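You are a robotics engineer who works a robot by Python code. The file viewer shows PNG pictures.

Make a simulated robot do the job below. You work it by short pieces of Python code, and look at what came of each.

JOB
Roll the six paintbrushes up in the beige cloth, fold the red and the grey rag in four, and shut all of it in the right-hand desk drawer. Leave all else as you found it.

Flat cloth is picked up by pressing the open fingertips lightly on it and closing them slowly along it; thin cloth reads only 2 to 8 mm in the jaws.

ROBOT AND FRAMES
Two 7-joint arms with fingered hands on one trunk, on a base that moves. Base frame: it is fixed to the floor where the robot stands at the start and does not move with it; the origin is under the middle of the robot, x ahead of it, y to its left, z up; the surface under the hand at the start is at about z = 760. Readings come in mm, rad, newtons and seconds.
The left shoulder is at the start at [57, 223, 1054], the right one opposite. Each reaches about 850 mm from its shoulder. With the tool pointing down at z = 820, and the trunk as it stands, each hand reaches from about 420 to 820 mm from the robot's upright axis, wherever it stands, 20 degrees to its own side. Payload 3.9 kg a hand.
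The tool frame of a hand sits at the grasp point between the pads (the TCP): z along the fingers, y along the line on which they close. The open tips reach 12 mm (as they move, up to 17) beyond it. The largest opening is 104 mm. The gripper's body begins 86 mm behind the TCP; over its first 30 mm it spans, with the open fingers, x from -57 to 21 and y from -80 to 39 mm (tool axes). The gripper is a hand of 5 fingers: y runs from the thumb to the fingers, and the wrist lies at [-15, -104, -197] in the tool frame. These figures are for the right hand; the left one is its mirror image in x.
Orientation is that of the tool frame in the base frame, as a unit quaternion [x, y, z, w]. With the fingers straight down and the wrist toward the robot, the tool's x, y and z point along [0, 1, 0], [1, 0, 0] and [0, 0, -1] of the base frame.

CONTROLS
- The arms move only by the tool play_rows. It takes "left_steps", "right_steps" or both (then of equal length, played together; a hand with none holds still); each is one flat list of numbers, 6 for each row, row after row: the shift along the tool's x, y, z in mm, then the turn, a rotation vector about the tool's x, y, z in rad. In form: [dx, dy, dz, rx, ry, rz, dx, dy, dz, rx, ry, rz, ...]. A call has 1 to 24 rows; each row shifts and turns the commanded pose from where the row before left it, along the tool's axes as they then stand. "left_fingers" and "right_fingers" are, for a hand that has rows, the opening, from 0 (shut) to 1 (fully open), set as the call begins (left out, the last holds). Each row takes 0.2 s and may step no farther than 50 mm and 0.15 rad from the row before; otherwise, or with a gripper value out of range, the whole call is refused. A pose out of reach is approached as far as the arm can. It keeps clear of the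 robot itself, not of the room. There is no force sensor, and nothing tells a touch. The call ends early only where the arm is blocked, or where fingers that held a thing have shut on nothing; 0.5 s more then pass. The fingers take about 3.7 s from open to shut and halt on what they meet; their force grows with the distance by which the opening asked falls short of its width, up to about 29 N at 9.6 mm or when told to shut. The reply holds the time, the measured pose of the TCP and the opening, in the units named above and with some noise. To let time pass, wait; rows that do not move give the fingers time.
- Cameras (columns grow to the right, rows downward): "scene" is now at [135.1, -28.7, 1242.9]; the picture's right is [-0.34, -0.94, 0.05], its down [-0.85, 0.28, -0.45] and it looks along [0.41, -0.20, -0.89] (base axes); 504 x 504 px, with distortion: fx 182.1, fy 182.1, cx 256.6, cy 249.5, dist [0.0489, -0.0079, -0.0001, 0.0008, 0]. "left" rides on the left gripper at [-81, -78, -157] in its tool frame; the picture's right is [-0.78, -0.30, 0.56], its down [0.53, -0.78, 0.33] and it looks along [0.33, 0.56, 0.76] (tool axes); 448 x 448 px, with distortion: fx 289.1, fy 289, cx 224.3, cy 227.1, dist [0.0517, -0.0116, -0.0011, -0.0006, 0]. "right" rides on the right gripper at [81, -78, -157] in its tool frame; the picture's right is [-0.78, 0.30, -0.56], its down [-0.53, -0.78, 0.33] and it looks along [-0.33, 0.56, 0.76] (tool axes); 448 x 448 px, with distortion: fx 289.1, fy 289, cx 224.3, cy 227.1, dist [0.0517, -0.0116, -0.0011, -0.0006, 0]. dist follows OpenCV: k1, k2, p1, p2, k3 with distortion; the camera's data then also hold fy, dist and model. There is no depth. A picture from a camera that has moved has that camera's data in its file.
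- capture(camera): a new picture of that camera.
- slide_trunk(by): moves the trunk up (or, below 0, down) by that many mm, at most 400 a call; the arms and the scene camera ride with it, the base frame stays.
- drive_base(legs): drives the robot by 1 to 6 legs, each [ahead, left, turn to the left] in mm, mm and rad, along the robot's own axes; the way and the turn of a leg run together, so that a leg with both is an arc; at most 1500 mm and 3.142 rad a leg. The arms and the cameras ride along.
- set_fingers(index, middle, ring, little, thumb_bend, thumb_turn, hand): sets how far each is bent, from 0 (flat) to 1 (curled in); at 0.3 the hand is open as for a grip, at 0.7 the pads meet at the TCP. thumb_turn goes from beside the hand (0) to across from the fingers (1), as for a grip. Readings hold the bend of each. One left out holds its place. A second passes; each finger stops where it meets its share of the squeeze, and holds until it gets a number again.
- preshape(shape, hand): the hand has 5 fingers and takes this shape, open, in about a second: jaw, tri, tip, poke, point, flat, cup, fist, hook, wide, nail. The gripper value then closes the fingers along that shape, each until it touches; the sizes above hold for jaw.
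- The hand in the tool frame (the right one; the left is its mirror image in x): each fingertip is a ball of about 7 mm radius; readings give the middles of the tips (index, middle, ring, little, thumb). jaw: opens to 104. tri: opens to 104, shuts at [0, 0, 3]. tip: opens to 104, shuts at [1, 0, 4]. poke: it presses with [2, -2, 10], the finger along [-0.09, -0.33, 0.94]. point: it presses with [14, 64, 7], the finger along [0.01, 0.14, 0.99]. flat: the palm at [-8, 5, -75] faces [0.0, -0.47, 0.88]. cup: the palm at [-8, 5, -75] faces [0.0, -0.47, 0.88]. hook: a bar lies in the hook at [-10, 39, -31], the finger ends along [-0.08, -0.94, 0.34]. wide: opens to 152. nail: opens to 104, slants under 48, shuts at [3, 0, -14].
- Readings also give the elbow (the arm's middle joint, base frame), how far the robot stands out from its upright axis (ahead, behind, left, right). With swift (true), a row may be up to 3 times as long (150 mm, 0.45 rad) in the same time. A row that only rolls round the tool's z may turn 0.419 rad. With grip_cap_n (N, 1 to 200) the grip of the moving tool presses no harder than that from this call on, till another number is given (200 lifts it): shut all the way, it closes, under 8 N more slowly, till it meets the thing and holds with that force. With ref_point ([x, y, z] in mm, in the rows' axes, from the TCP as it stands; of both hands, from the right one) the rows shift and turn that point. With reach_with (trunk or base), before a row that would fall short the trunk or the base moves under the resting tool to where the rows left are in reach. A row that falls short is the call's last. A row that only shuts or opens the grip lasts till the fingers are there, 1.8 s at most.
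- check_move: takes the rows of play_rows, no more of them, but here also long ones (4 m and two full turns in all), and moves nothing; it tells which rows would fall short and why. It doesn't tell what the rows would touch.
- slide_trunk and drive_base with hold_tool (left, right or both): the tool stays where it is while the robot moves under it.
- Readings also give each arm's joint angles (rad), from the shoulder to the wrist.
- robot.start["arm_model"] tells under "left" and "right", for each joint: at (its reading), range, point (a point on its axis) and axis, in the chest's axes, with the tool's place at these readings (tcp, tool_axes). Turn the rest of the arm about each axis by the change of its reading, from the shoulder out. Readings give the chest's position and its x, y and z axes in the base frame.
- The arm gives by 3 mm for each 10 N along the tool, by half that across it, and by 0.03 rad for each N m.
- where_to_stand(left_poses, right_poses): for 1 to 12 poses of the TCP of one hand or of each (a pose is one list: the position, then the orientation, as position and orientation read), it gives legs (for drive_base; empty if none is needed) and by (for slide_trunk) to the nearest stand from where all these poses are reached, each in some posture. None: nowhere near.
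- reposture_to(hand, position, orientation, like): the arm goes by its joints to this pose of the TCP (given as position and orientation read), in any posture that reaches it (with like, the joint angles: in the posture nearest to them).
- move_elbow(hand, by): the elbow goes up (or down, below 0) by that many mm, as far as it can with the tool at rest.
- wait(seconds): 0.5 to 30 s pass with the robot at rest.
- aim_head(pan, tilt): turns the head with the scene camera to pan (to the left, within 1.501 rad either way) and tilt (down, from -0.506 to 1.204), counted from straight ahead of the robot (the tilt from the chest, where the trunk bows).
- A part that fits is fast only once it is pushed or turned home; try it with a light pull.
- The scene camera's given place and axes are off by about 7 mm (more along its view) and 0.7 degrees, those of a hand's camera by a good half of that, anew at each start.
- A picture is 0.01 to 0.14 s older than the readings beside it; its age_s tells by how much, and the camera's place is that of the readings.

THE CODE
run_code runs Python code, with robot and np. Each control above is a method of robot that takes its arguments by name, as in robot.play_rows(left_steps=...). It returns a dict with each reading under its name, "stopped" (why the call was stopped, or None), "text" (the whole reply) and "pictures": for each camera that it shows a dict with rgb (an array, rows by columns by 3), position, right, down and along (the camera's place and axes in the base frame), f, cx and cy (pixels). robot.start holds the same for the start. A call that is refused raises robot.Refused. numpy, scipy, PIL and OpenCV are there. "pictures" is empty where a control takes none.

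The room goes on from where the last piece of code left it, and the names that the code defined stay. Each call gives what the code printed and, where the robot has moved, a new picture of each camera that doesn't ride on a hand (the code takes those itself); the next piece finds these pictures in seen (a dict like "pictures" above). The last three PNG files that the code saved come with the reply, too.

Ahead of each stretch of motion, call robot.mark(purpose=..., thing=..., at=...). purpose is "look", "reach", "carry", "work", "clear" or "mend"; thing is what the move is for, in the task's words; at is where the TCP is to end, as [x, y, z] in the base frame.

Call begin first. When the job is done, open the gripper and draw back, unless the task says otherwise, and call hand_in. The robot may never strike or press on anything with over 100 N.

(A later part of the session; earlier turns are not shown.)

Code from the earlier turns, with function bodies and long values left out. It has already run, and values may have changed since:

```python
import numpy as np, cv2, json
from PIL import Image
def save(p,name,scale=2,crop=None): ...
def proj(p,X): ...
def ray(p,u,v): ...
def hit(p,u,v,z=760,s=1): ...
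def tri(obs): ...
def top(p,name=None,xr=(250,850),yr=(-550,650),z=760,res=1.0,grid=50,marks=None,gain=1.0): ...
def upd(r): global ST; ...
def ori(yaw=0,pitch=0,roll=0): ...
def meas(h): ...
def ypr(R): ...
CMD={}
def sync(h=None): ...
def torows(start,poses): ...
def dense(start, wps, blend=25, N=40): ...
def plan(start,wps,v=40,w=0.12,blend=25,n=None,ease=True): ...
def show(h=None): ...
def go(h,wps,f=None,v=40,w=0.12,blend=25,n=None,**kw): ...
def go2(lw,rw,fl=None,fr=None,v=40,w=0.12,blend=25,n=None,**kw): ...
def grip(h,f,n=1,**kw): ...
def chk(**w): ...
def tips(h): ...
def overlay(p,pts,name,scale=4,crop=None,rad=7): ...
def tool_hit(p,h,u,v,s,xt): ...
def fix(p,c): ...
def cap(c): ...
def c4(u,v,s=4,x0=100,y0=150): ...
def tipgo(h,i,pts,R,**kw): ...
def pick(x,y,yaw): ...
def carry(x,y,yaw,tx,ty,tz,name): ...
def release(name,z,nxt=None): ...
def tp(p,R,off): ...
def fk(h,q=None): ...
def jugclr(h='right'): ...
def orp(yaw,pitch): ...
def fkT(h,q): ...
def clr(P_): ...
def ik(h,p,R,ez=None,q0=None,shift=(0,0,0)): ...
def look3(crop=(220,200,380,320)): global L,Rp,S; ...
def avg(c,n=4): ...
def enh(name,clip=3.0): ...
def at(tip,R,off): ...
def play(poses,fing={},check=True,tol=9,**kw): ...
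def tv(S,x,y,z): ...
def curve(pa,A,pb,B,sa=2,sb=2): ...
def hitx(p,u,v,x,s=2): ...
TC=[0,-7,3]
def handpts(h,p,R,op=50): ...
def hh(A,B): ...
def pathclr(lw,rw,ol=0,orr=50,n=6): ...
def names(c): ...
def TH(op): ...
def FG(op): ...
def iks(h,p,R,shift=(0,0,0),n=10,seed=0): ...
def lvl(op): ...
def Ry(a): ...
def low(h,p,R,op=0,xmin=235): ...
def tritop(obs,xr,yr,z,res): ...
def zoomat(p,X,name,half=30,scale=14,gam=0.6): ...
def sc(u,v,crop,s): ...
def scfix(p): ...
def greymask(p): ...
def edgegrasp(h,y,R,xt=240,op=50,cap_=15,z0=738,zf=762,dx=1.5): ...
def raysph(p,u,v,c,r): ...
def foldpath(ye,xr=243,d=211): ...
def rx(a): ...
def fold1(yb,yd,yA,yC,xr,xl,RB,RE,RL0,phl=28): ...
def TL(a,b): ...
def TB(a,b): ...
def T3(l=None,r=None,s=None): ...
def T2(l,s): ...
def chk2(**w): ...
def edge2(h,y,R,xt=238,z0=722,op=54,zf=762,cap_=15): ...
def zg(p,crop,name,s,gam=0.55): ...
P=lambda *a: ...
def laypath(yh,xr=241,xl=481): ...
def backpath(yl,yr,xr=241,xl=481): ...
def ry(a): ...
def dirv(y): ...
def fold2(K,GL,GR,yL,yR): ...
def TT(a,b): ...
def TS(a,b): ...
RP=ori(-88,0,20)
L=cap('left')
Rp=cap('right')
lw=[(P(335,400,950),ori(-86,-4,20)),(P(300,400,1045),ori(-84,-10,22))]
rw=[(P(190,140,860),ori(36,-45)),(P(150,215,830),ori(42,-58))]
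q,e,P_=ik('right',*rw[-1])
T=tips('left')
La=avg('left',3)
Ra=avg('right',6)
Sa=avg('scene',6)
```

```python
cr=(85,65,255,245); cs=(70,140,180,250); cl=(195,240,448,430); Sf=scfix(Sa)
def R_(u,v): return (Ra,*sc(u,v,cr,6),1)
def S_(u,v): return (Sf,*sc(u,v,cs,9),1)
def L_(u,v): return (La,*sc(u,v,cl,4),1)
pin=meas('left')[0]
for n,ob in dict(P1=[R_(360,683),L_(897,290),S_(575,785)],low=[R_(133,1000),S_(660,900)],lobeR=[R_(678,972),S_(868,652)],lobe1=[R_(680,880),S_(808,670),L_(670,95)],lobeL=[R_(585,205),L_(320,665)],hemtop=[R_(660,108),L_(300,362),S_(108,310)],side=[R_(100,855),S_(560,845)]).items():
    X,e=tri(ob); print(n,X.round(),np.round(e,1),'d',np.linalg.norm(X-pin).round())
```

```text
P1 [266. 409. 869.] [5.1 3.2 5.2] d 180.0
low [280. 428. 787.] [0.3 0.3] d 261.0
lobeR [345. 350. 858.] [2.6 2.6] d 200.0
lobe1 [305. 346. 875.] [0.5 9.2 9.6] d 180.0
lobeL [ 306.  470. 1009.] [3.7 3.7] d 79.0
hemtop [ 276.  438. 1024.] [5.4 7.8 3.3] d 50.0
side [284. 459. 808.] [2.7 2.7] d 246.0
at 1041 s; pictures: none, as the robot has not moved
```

```python
lw=[(P(205,400,1040),ori(-84,-10,22))]
rw=[(P(160,290,728),ori(42,-72))]
print(chk2(left=lw,right=rw), pathclr(lw,rw))
q,e,P_=ik('right',*rw[-1]); print(q.round(2),e,P_.round())
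robot.mark(purpose='work',thing='red rag',at=[205,400,1040])
go2(lw,rw,None,None,v=18,w=0.1)
robot.wait(seconds=0.5)
show(); T=tips('left'); print(np.linalg.norm(T[:2]-T[4],axis=1))
Lb=avg('left',3); Rb=avg('right',6); Sb=avg('scene',6)
zg(Rb,(0,0,448,448),'a.png',2,0.7); save(Sb,'b.png',7,(30,150,170,290)); zg(Lb,(0,0,448,448),'c.png',2,0.7)
```

```text
every row is in reach [262, 261, 262, 266, 273]
[ 0.92 -0.25 -2.02  1.25 -1.24 -1.28  2.09] 0.0025382240729732463 [[-143. -167. 1047.]
 [-143. -236. 1047.]
 [ -78. -213.  977.]
 [  64. -140.  811.]
 [  56.  -54.  763.]
 [   7.  132.  690.]
 [  45.  167.  708.]
 [ 160.  290.  728.]]
left [ 205.2  400.1 1041.3] [-84.1 -10.   21.7] err [0.2 0.1 1.3] open 0.0 elbow [-101.0, 528.0, 1013.0] q [ 0.77  1.4   0.09  1.66  2.17 -1.64 -1.18]
right [159.7 288.4 726.8] [ 41.6 -72.    0.3] err [-0.3 -1.6 -1.2] open 53.8 elbow [1.0, -164.0, 765.0] q [ 0.67 -0.18 -1.69  1.22 -1.61 -1.01  2.08]
[14.51275301 13.72078715]
at 1046 s; pictures: scene, a.png, b.png, c.png
```

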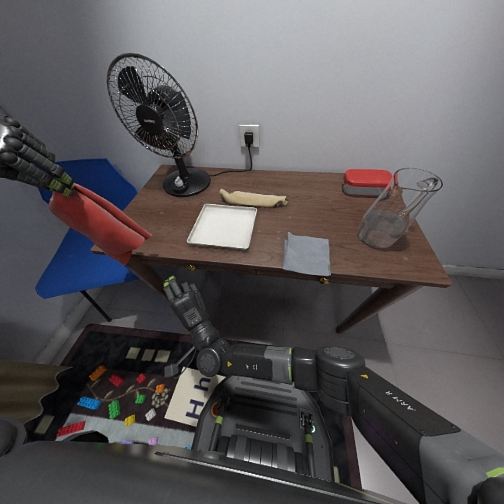

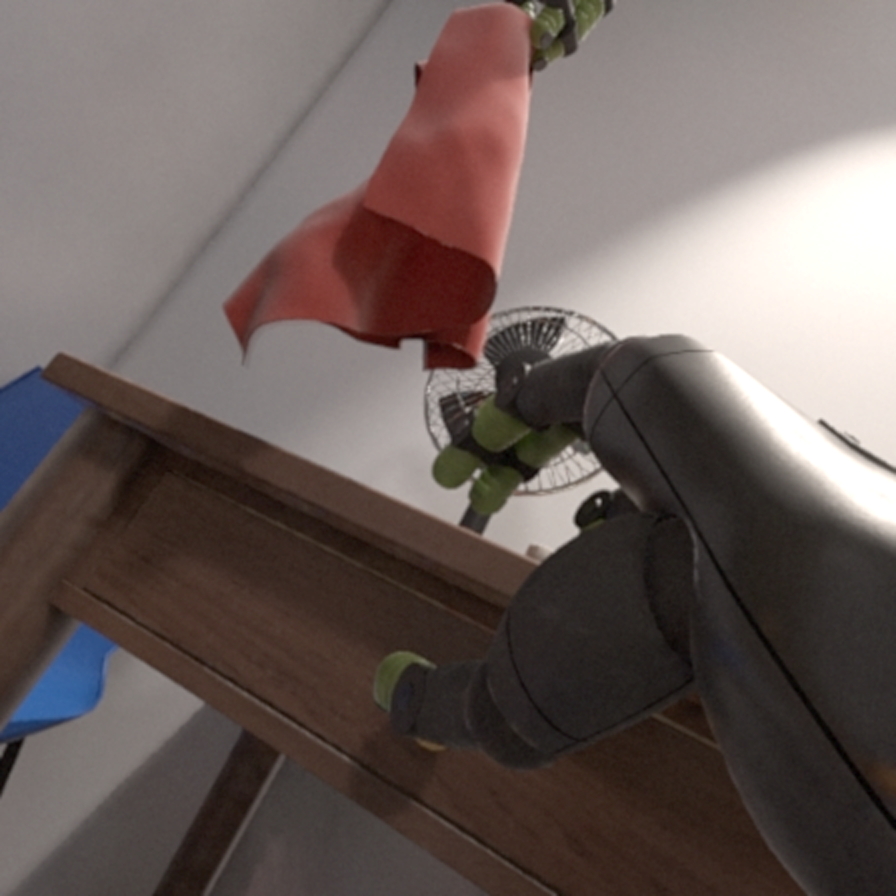

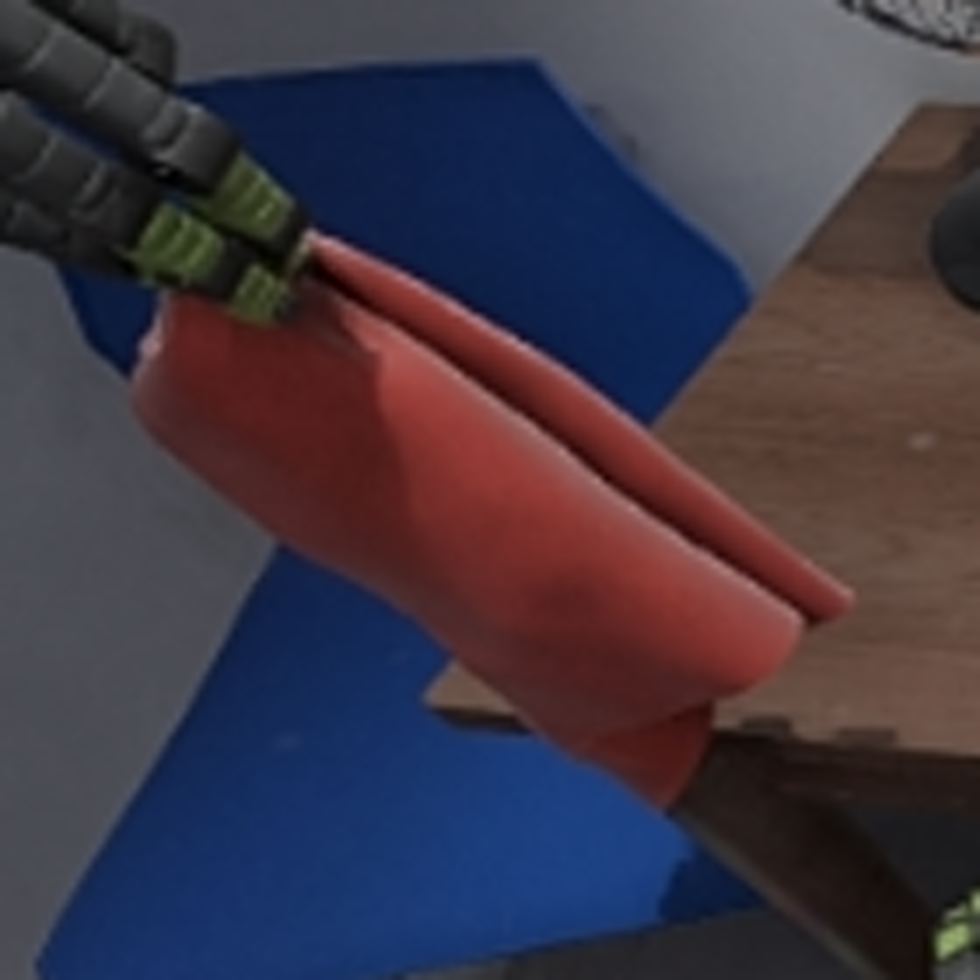

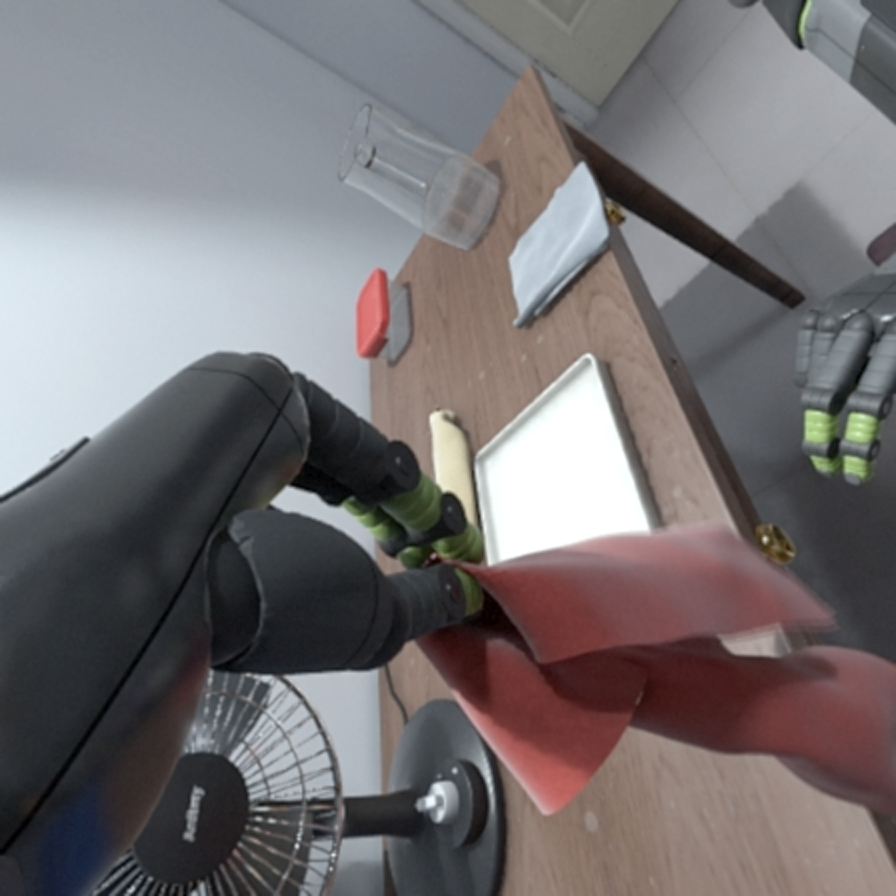

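```python
Rb=avg('right',8); Lb=avg('left',3)
cb=(100,70,260,195)
zg(Rb,cb,'a.png',7,0.45)
im=Rb['rgb'][cb[1]:cb[3],cb[0]:cb[2]].astype(float)[...,0]
im=np.clip((im-20)/70,0,1)*255
Image.fromarray(cv2.resize(im.astype(np.uint8),None,fx=7,fy=7,interpolation=cv2.INTER_CUBIC)).save('b.png')
zg(Rb,(190,0,280,70),'c.png',10,0.6)
Ra2=dict(Ra); Ra2['position']=Ra['position']+meas('left')[0]-pin
print(Rb['position'])
```

```text
[-22.80666 235.98918 705.58918]
at 1046 s; pictures: a.png, b.png, c.png
```

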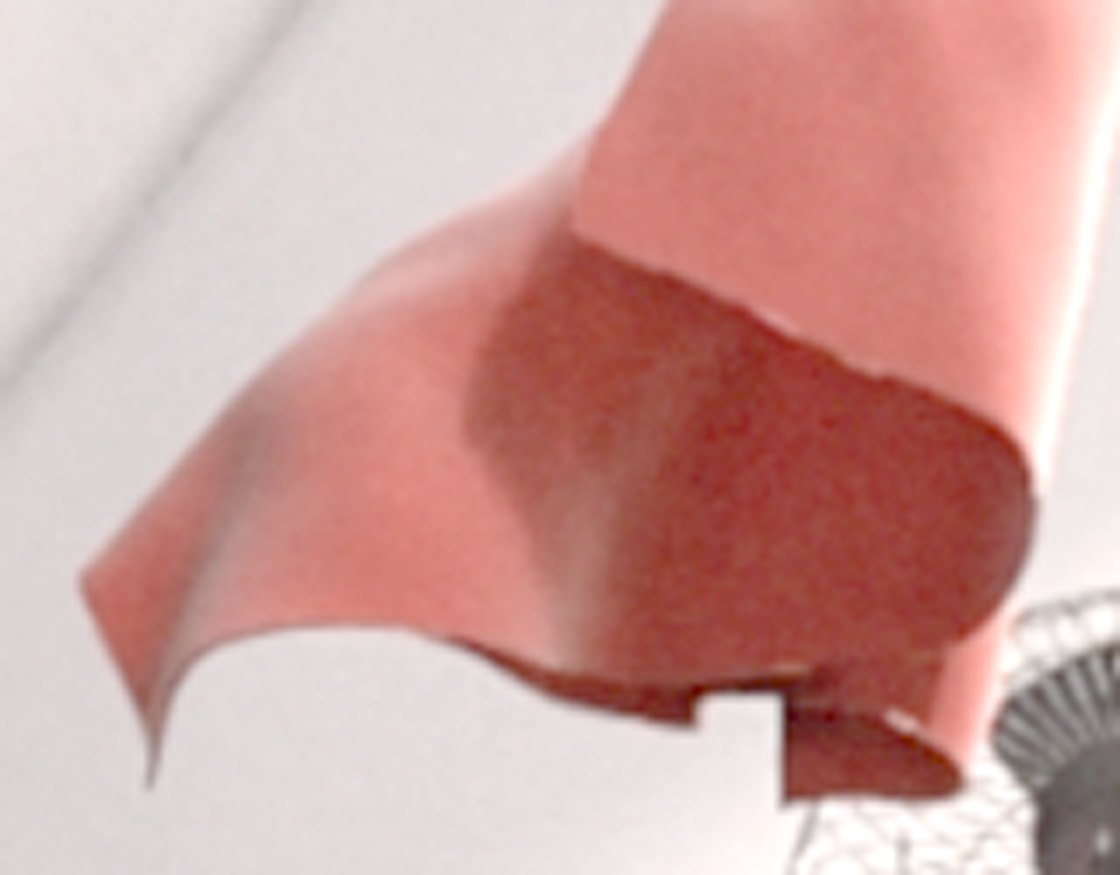

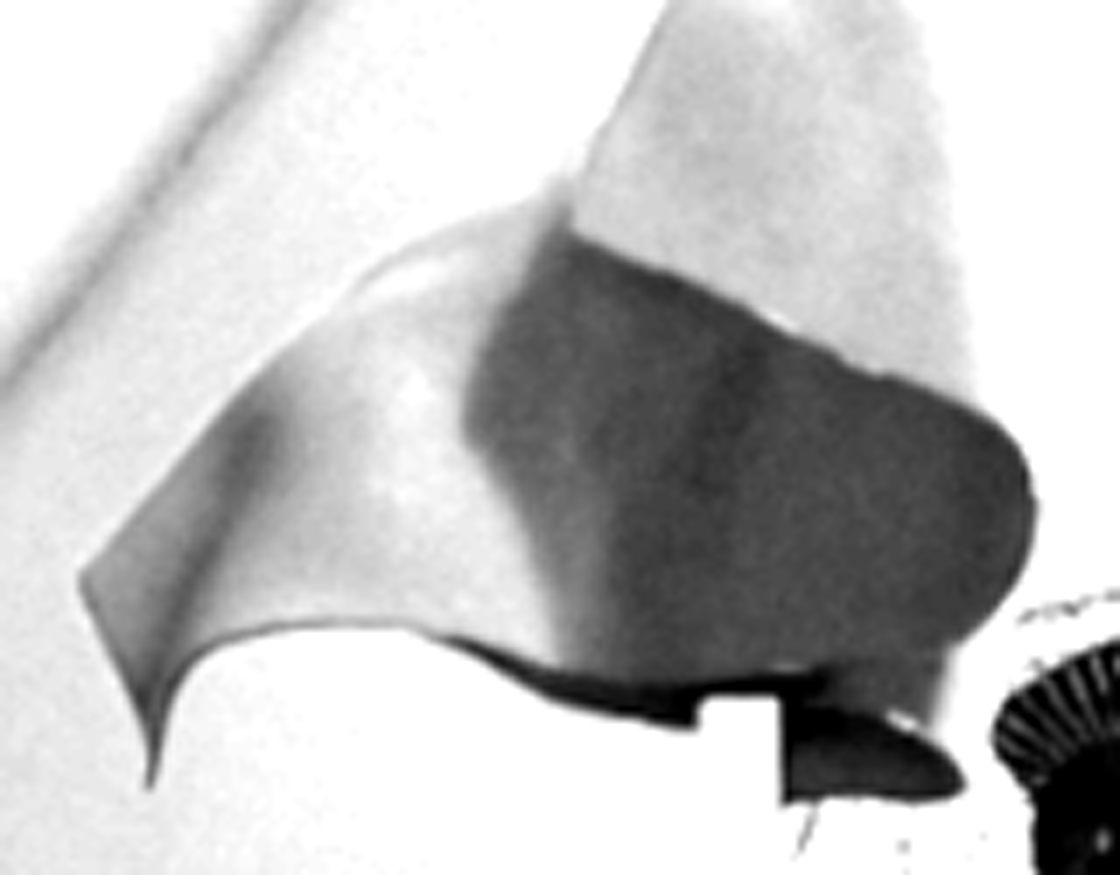

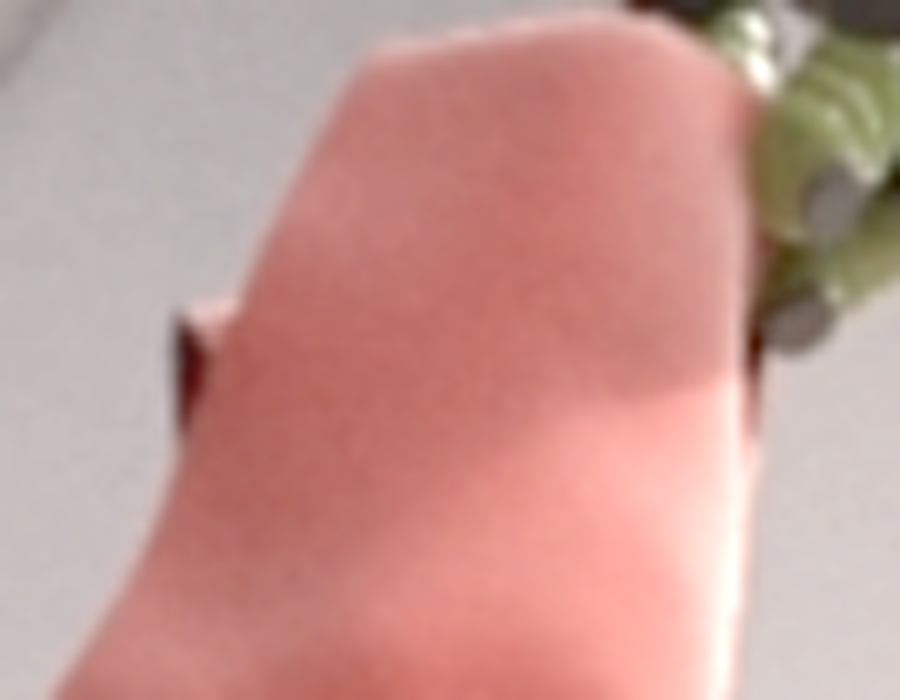

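```python
def dens(poly,n=200):
    poly=np.array(poly,float); d=np.r_[0,np.cumsum(np.linalg.norm(np.diff(poly,axis=0),axis=1))]; t=np.linspace(0,d[-1],n)
    return np.c_[np.interp(t,d,poly[:,0]),np.interp(t,d,poly[:,1])]
def A_(u,v): return (Ra2,*sc(u,v,cr,6),1)
def B_(u,v): return (Rb,*sc(u,v,cb,7),1)
pa=dens([(133,1000),(140,965),(152,948),(200,940),(270,935),(350,928),(392,918),(420,903),(480,897),(530,897)])
for b in [(150,790),(160,730),(175,688),(200,660),(260,632),(350,625),(430,635),(520,658),(570,668),(680,683)]:
    res=[tri([B_(*b),A_(*a)]) for a in pa]; i=np.argmin([sum(r[1]) for r in res]); print(b,pa[i].round(),res[i][0].round(),np.round(res[i][1],1))
for n,ob in dict(A=[A_(133,1000),B_(150,790)],side=[A_(100,855),B_(80,580)],P1=[A_(360,683),B_(570,230)],B=[A_(575,965),B_(783,802)],lobeR=[A_(678,972),B_(965,785)]).items():
    X,e=tri(ob); print(n,X.round(),np.round(e,1),np.linalg.norm(X-meas('left')[0]).round())
```

```text
(150, 790) [140. 965.] [207. 452. 785.] [0.3 0.3]
(160, 730) [140. 965.] [190. 439. 788.] [1.5 1.5]
(175, 688) [140. 965.] [179. 430. 790.] [1.9 1.9]
(200, 660) [140. 965.] [171. 422. 792.] [1.3 1.3]
(260, 632) [133. 998.] [152. 401. 789.] [0. 0.]
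(350, 625) [219. 939.] [175. 411. 805.] [0. 0.]
(430, 635) [274. 935.] [183. 406. 812.] [0.1 0.1]
(520, 658) [345. 928.] [198. 402. 821.] [0. 0.]
(570, 668) [388. 919.] [208. 402. 827.] [0.1 0.1]
(680, 683) [481. 897.] [231. 400. 843.] [0.1 0.1]
A [193. 437. 780.] [1.4 1.4] 264.0
side [186. 462. 803.] [1.5 1.5] 247.0
P1 [166. 409. 867.] [0.7 0.7] 179.0
B [258. 385. 842.] [1.8 1.8] 207.0
lobeR [256. 357. 854.] [0.8 0.8] 198.0
at 1046 s; pictures: none, as the robot has not moved
```

```python
lw=[(P(190,368,1000),ori(-84,-10,22)),(P(192,362,952),ori(-84,-8,22)),(P(290,366,935),ori(-84,-6,24)),(P(385,374,897),ori(-84,-4,28)),(P(452,382,846),ori(-84,-2,32))]
print(chk2(left=lw), pathclr(lw,[CMD['right']]*5))
q,e,P_=ik('left',*lw[-1]); print(q.round(2),e,P_[[3,5]].round())
GA=ori(44,-64)
print(chk2(right=[at([200,365,719],GA,TH(54)),at([240,400,722],GA,TH(54)),at([240,400,762],GA,TC)]))
robot.mark(purpose='work',thing='red rag',at=[452,382,846])
go('left',lw,v=22,w=0.1)
show(); T=tips('left'); print(np.linalg.norm(T[:2]-T[4],axis=1))
Lc=avg('left',3); Rc=avg('right',6); Sc=avg('scene',6)
zg(Rc,(60,100,300,320),'a.png',4,0.6); save(Sc,'b.png',9,(110,180,220,290)); zg(Lc,(0,0,448,448),'c.png',2,0.7)
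```

```text
every row is in reach [263, 253, 243, 232, 222, 213, 204, 195, 186, 177, 181, 185, 190, 195, 201, 205, 211, 218, 227, 236, 239, 237, 233, 229, 227]
[ 1.17  0.8  -0.43  1.06  1.53 -1.39 -1.69] 0.0029365200938515777 [[  62.  438.  930.]
 [ 349.  482. 1018.]]
right hand would fall short: row 1, 2, 3 (row 1: the arm would meet the robot's body; short by 73.0 mm and 0.105 rad; no clear posture reaches the last pose from here; it does with the base 71.0 mm ahead and 71.0 to the left; with
left [451.7 381.2 846.4] [-84.3  -1.8  31.6] err [-0.3 -0.8  0.4] open 0.0 elbow [64.0, 425.0, 928.0] q [ 1.16  0.76 -0.37  1.02  1.48 -1.42 -1.72]
right [160.1 288.8 726.7] [ 41.6 -72.    0.3] err [ 0.1 -1.2 -1.3] open 53.8 elbow [0.0, -163.0, 765.0] q [ 0.66 -0.18 -1.69  1.21 -1.61 -1.01  2.08]
[14.58252379 13.0407055 ]
at 1050 s; pictures: scene, a.png, b.png, c.png
```

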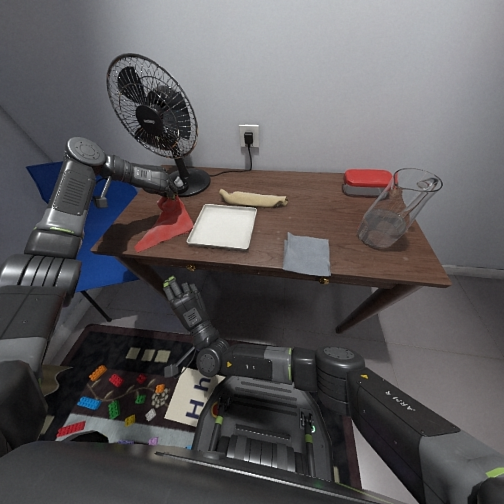

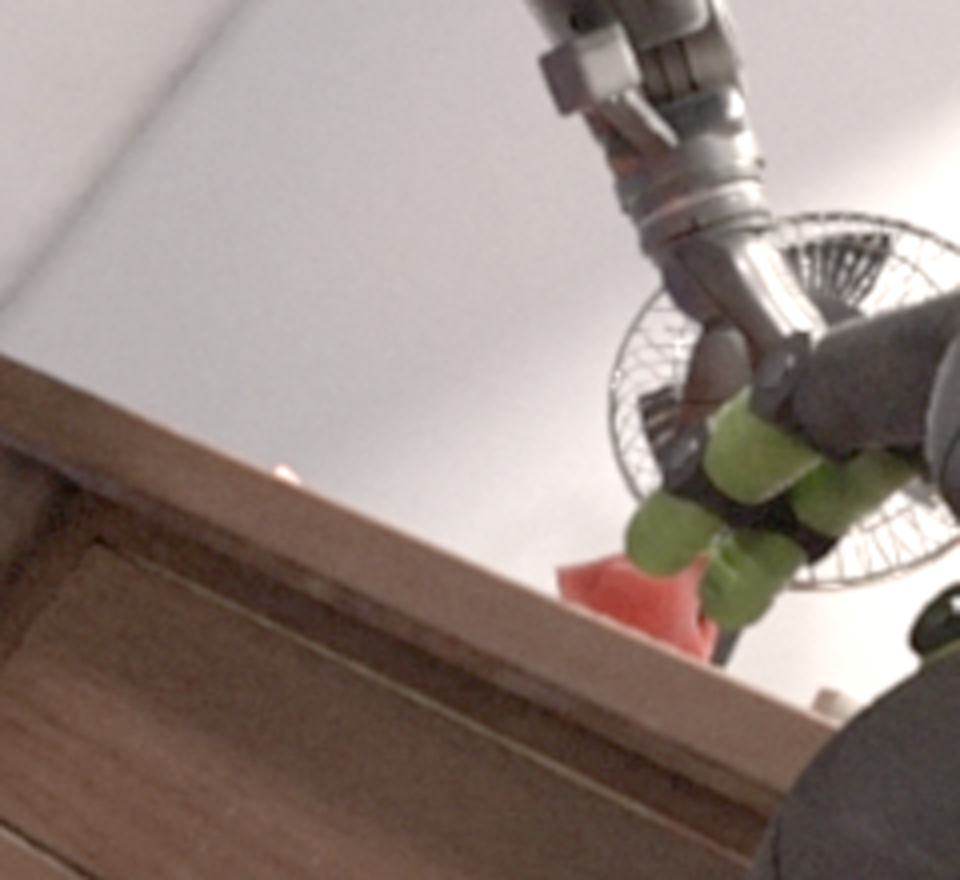

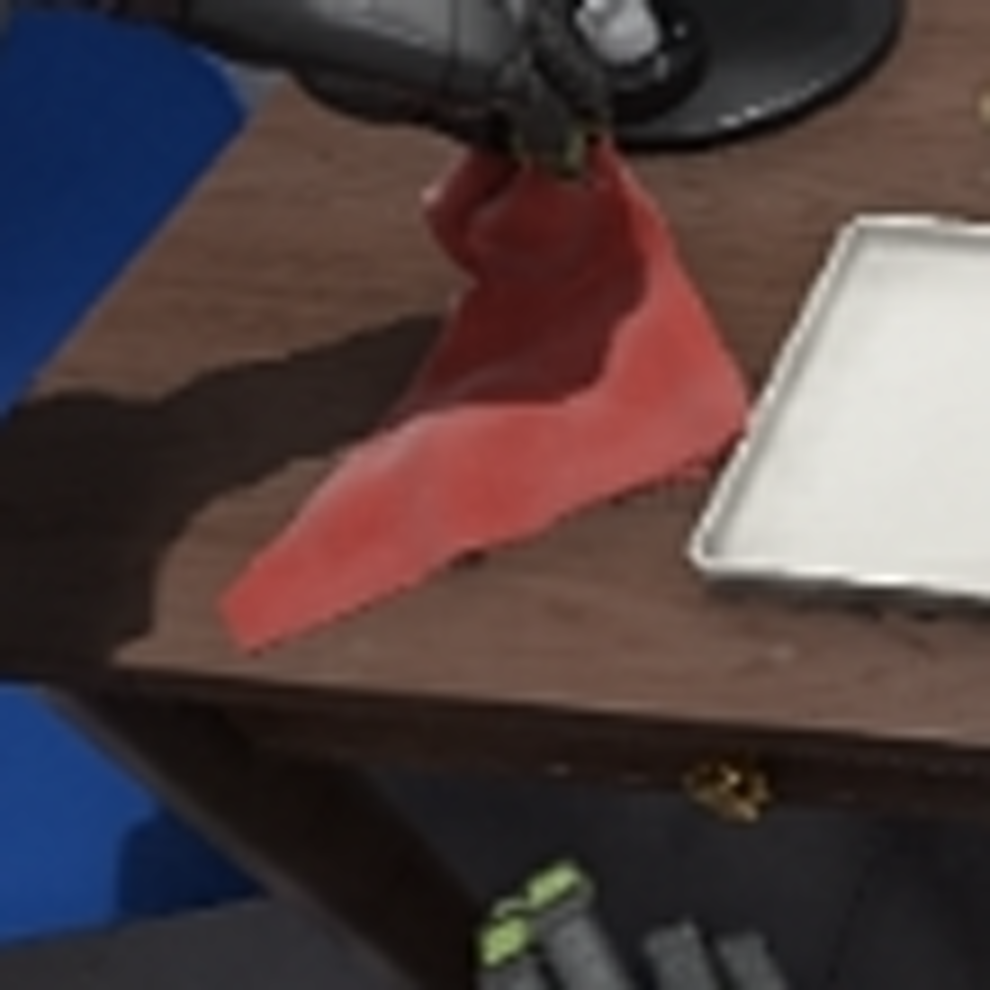

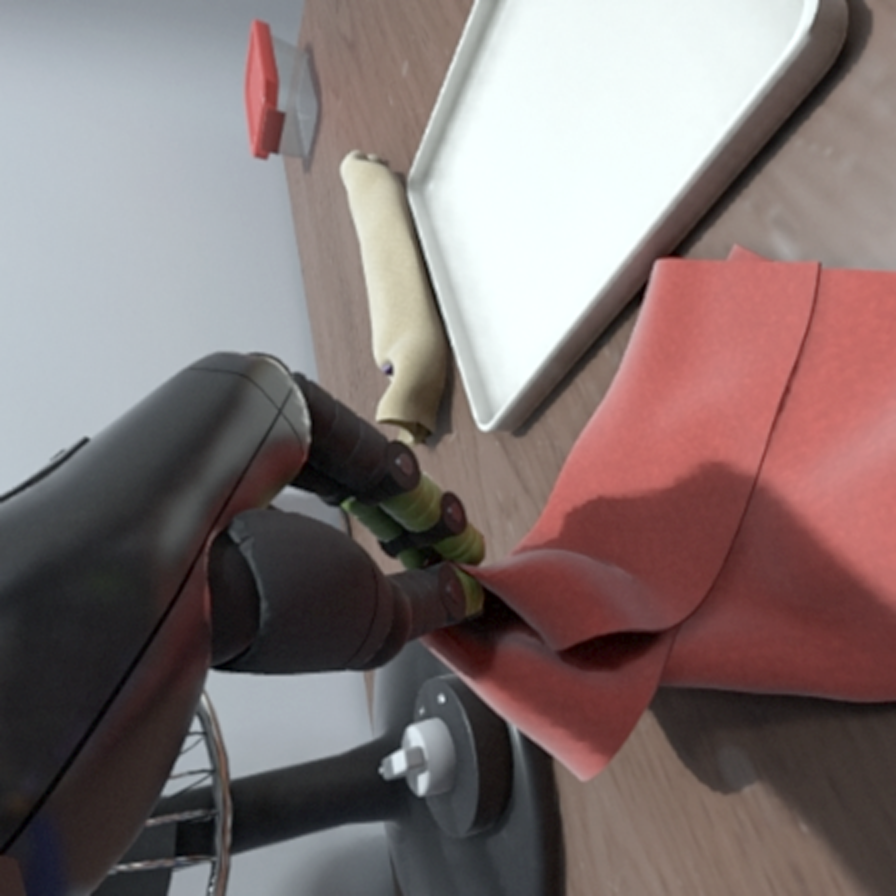

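```python
GA=ori(40,-64)
for y in (230,260,290,320):
    print(y,chk2(right=[at([200,y-33,719],GA,TH(54)),at([240,y,722],GA,TH(54)),at([240,y,762],GA,TC)]))
lw=[(P(400,380,930),ori(-84,-4,28)),(P(310,365,1030),ori(-84,-8,24)),(P(215,290,1040),ori(-84,-10,22)),(P(185,215,1015),ori(-84,-10,22)),(P(185,200,965),ori(-84,-8,22))]
rw=[(P(150,260,728),ori(41,-71)),(P(138,220,729),ori(40,-70)),(P(124,180,730),ori(38,-69)),(P(112,150,730),ori(36,-68)),(P(108,135,730),ori(35,-68))]
print(chk2(left=lw,right=rw), pathclr(lw,rw))
print(chk2(left=lw+[(P(330,190,925),ori(-84,-5,25)),(P(410,190,870),ori(-84,-3,30))]))
```

```text
230 every row is in reach
260 every row is in reach
290 every row is in reach
320 every row is in reach
every row is in reach [240, 254, 269, 279, 286, 291, 296, 303, 312, 322, 314, 306, 298, 290, 282, 273, 265, 256, 247, 239, 230, 222, 213, 205, 197]
every row is in reach
at 1050 s; pictures: scene
```

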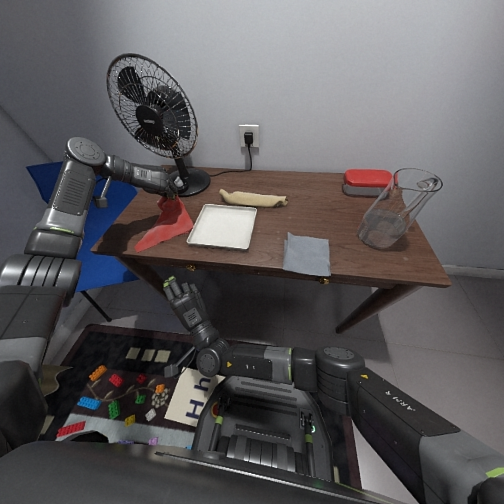

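```python
lw=[(P(400,380,930),ori(-84,-4,28)),(P(310,365,1030),ori(-84,-8,24)),(P(220,310,1042),ori(-84,-10,22)),(P(187,240,1020),ori(-84,-10,22)),(P(187,225,965),ori(-84,-8,22))]
rw=[(P(150,264,728),ori(41,-71)),(P(140,236,729),ori(40,-70)),(P(128,208,730),ori(39,-69)),(P(118,185,730),ori(38,-68)),(P(114,175,730),ori(37,-68))]
print(chk2(left=lw,right=rw))
robot.mark(purpose='mend',thing='red rag',at=[187,225,965])
go2(lw,rw,v=26,w=0.1)
robot.wait(seconds=0.5)
show(); T=tips('left'); print(np.linalg.norm(T[:2]-T[4],axis=1))
Lc=avg('left',3); Rc=avg('right',6); Sc=avg('scene',6)
zg(Rc,(0,0,448,448),'a.png',2,0.6); save(Sc,'b.png',6,(70,160,230,320)); zg(Lc,(0,0,448,448),'c.png',2,0.7)
```

```text
every row is in reach
left [187.9 225.4 965.9] [-84.   -8.1  21.9] err [0.9 0.4 0.9] open 0.0 elbow [-56.0, 501.0, 936.0] q [ 0.73  1.12  0.01  2.24  1.81 -1.43 -0.69]
right [114.2 173.8 728.9] [ 37.3 -68.    0. ] err [ 0.2 -1.2 -1.1] open 53.8 elbow [-49.0, -275.0, 735.0] q [ 0.48  0.17 -1.62  1.7  -1.61 -0.99  1.81]
[14.51240848 14.28075628]
at 1058 s; pictures: scene, a.png, b.png, c.png
```

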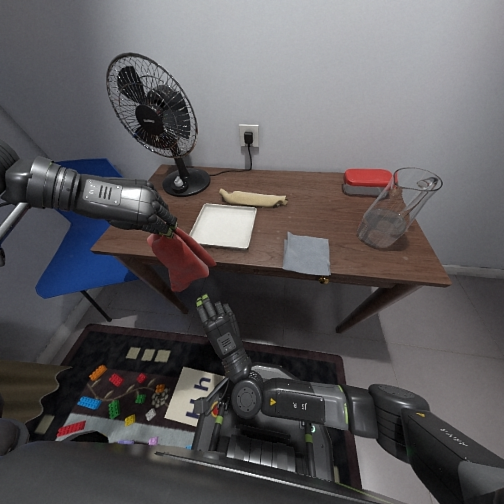

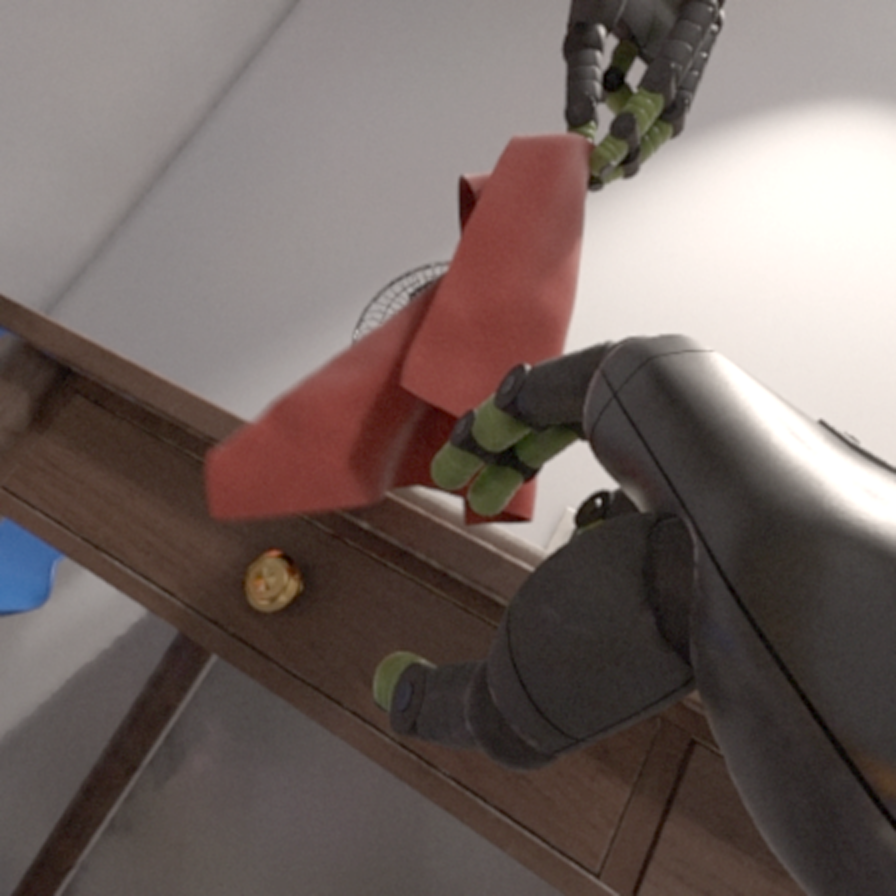

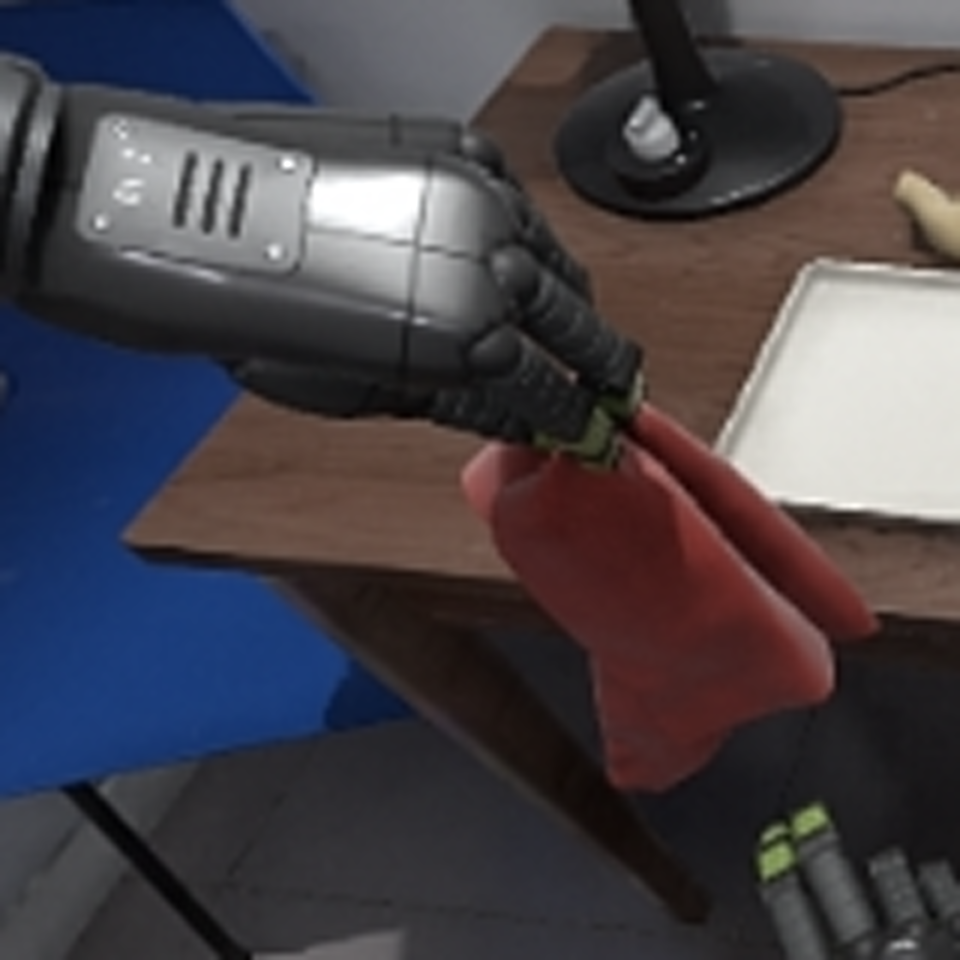

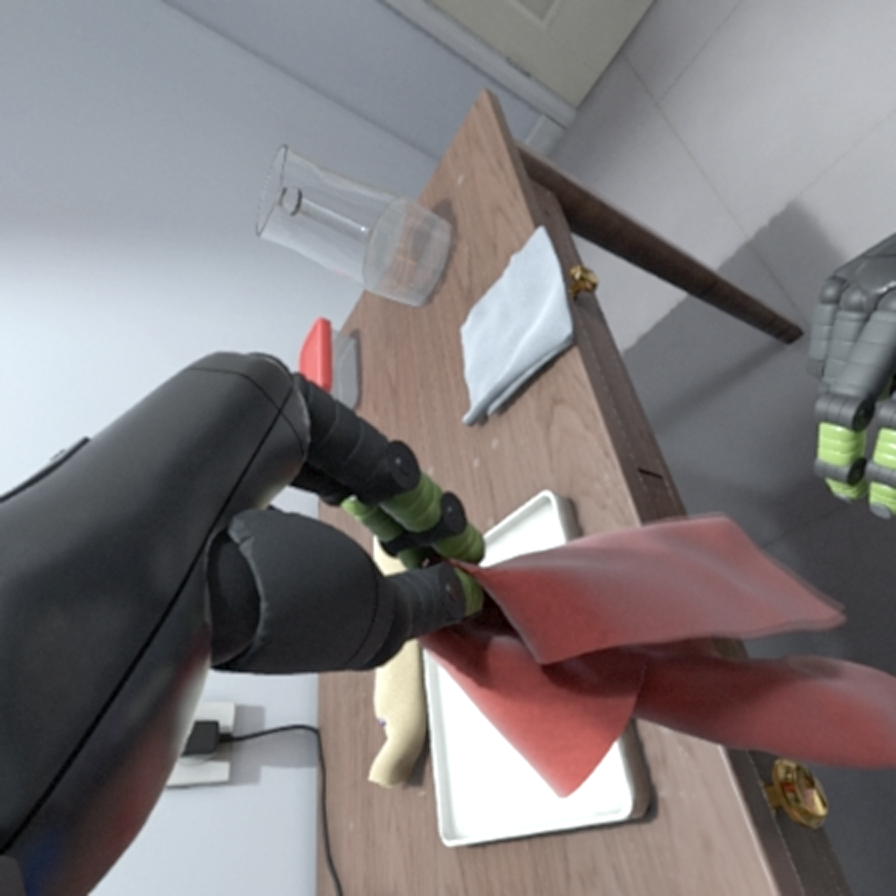

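```python
lw=[(P(280,226,945),ori(-84,-6,24)),(P(350,226,895),ori(-84,-4,27))]
robot.mark(purpose='work',thing='red rag',at=[385,226,880])
go('left',lw,v=20,w=0.1)
T=tips('left'); print(np.linalg.norm(T[:2]-T[4],axis=1))
Lc=avg('left',3); Rc=avg('right',6); Sc=avg('scene',6)
zg(Rc,(60,140,300,340),'a.png',4,0.6); save(Sc,'b.png',9,(140,190,250,300)); zg(Lc,(0,0,448,448),'c.png',2,0.7)
```

```text
[14.47031444 14.19366056]
at 1062 s; pictures: scene, a.png, b.png, c.png
```

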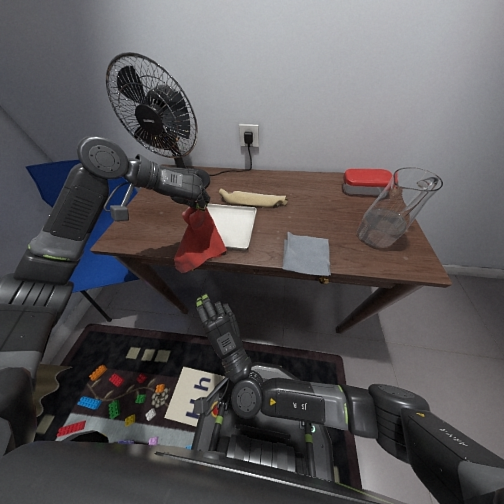

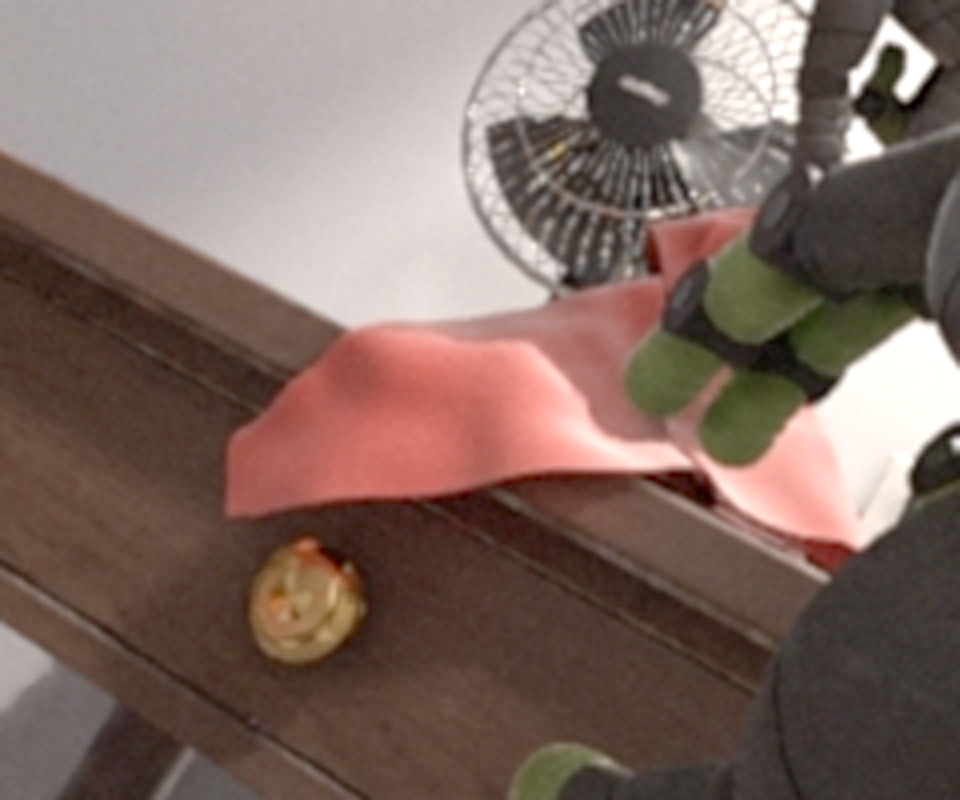

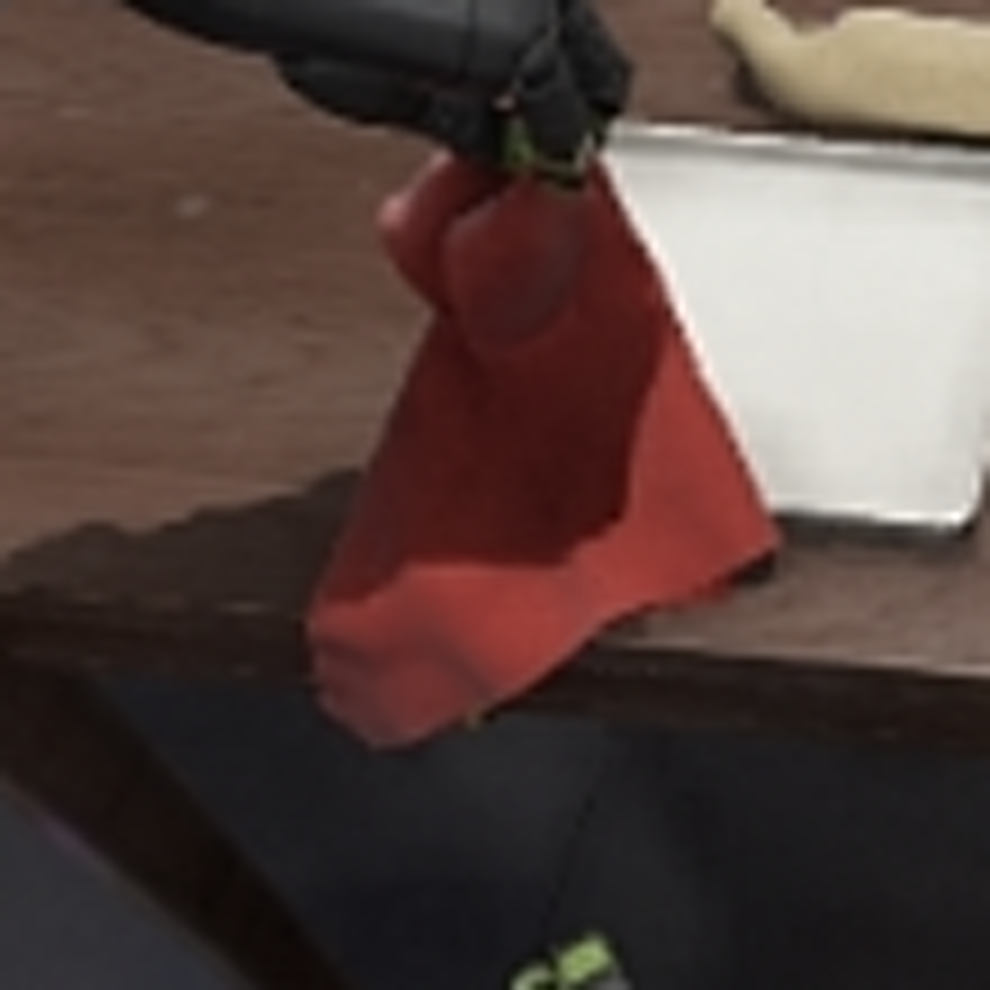

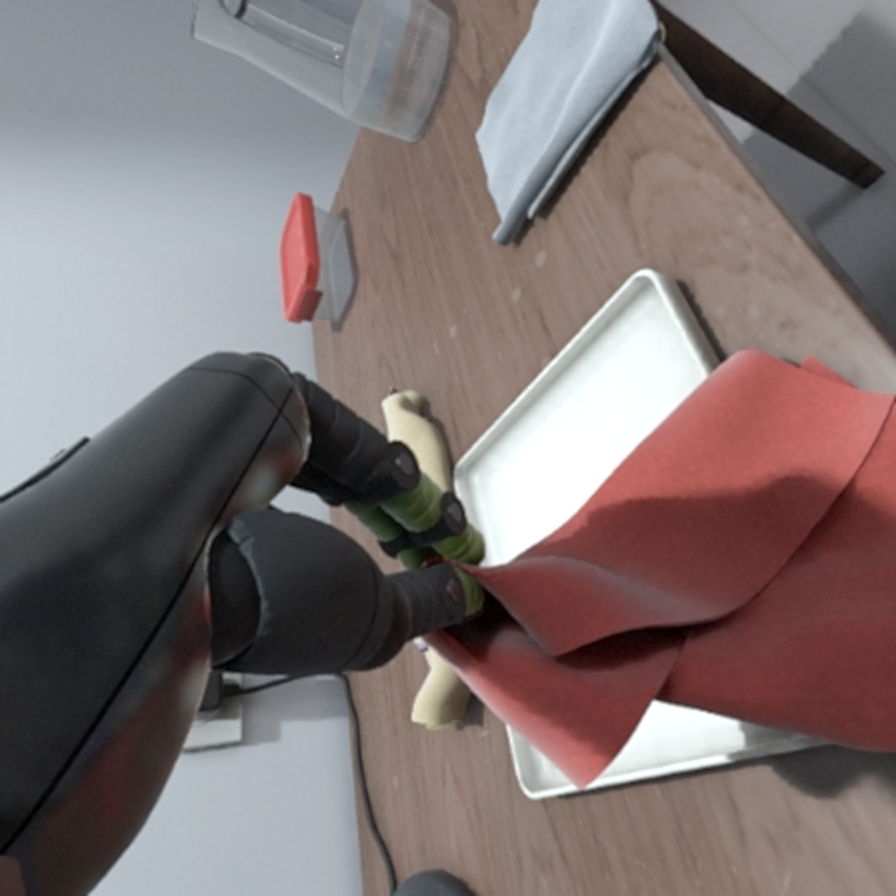

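```python
Sf=scfix(Sc)
def R_(u,v): return (Rc,*sc(u,v,(60,140),4),1)
def S_(u,v): return (Sf,*sc(u,v,(140,190),9),1)
for n,ob in dict(A=[R_(226,516),S_(380,750)],side=[R_(230,435),S_(318,705)],hump=[R_(375,328),S_(308,630)],knob=[R_(300,600),S_(470,715)]).items():
    X,e=tri(ob); print(n,X.round(),np.round(e,1),np.linalg.norm(X-meas('left')[0]).round())
pa=dens([(380,750),(420,740),(480,710),(540,672),(580,640),(620,615),(680,595)])
for b in [(300,505),(380,498),(450,495),(520,475),(600,472),(690,468)]:
    res=[tri([R_(*b),S_(*a)]) for a in pa]; i=np.argmin([sum(r[1]) for r in res]); print(b,pa[i].round(),res[i][0].round(),np.round(res[i][1],1))
print(hit(Lc,895,395,765,2),hit(Lc,810,360,762,2))
```

```text
A [220. 306. 696.] [3.7 3.7] 252.0
side [227. 325. 716.] [2.4 2.4] 240.0
hump [232. 310. 763.] [0.3 0.3] 197.0
knob [245. 285. 685.] [5.2 5.2] 243.0
(300, 505) [392. 747.] [217. 291. 710.] [0. 0.]
(380, 498) [431. 735.] [218. 273. 721.] [0.1 0.1]
(450, 495) [466. 717.] [222. 258. 731.] [0. 0.]
(520, 475) [493. 702.] [222. 244. 745.] [0.1 0.1]
(600, 472) [538. 674.] [229. 226. 756.] [0.1 0.1]
(690, 468) [589. 634.] [239. 207. 770.] [0. 0.]
[256.04248391 201.30701263 765.        ] [271.84157544 170.88835835 762.        ]
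at 1062 s; pictures: none, as the robot has not moved
```

```python
GA=ori(36,-64)
lw=[(P(398,208,888),ori(-84,-4,29))]
rw=[at([178,252,716],GA,TH(54))]
print(rw[0][0],chk2(left=lw,right=rw))
robot.mark(purpose='reach',thing='red rag',at=at([240,300,762],GA,TC)[0].tolist())
go2(lw,rw,v=14,w=0.1)
T=tips('left'); print(np.linalg.norm(T[:2]-T[4],axis=1)); show('right')
Lc=avg('left',3); Rc=avg('right',6); Sc=avg('scene',6)
zg(Rc,(60,140,300,380),'a.png',4,0.6); save(Sc,'b.png',9,(140,190,250,300)); zg(Lc,(0,0,448,448),'c.png',2,0.7)
```

```text
[187.87667108 259.17582158 747.87411101] every row is in reach
[14.5        14.19154678]
right [188.2 258.7 747.4] [ 36.3 -64.3   0.1] err [ 0.3 -0.5 -0.5] open 53.8 elbow [-17.0, -188.0, 751.0] q [ 0.58 -0.1  -1.49  1.44 -1.43 -0.87  1.74]
at 1064 s; pictures: scene, a.png, b.png, c.png
```

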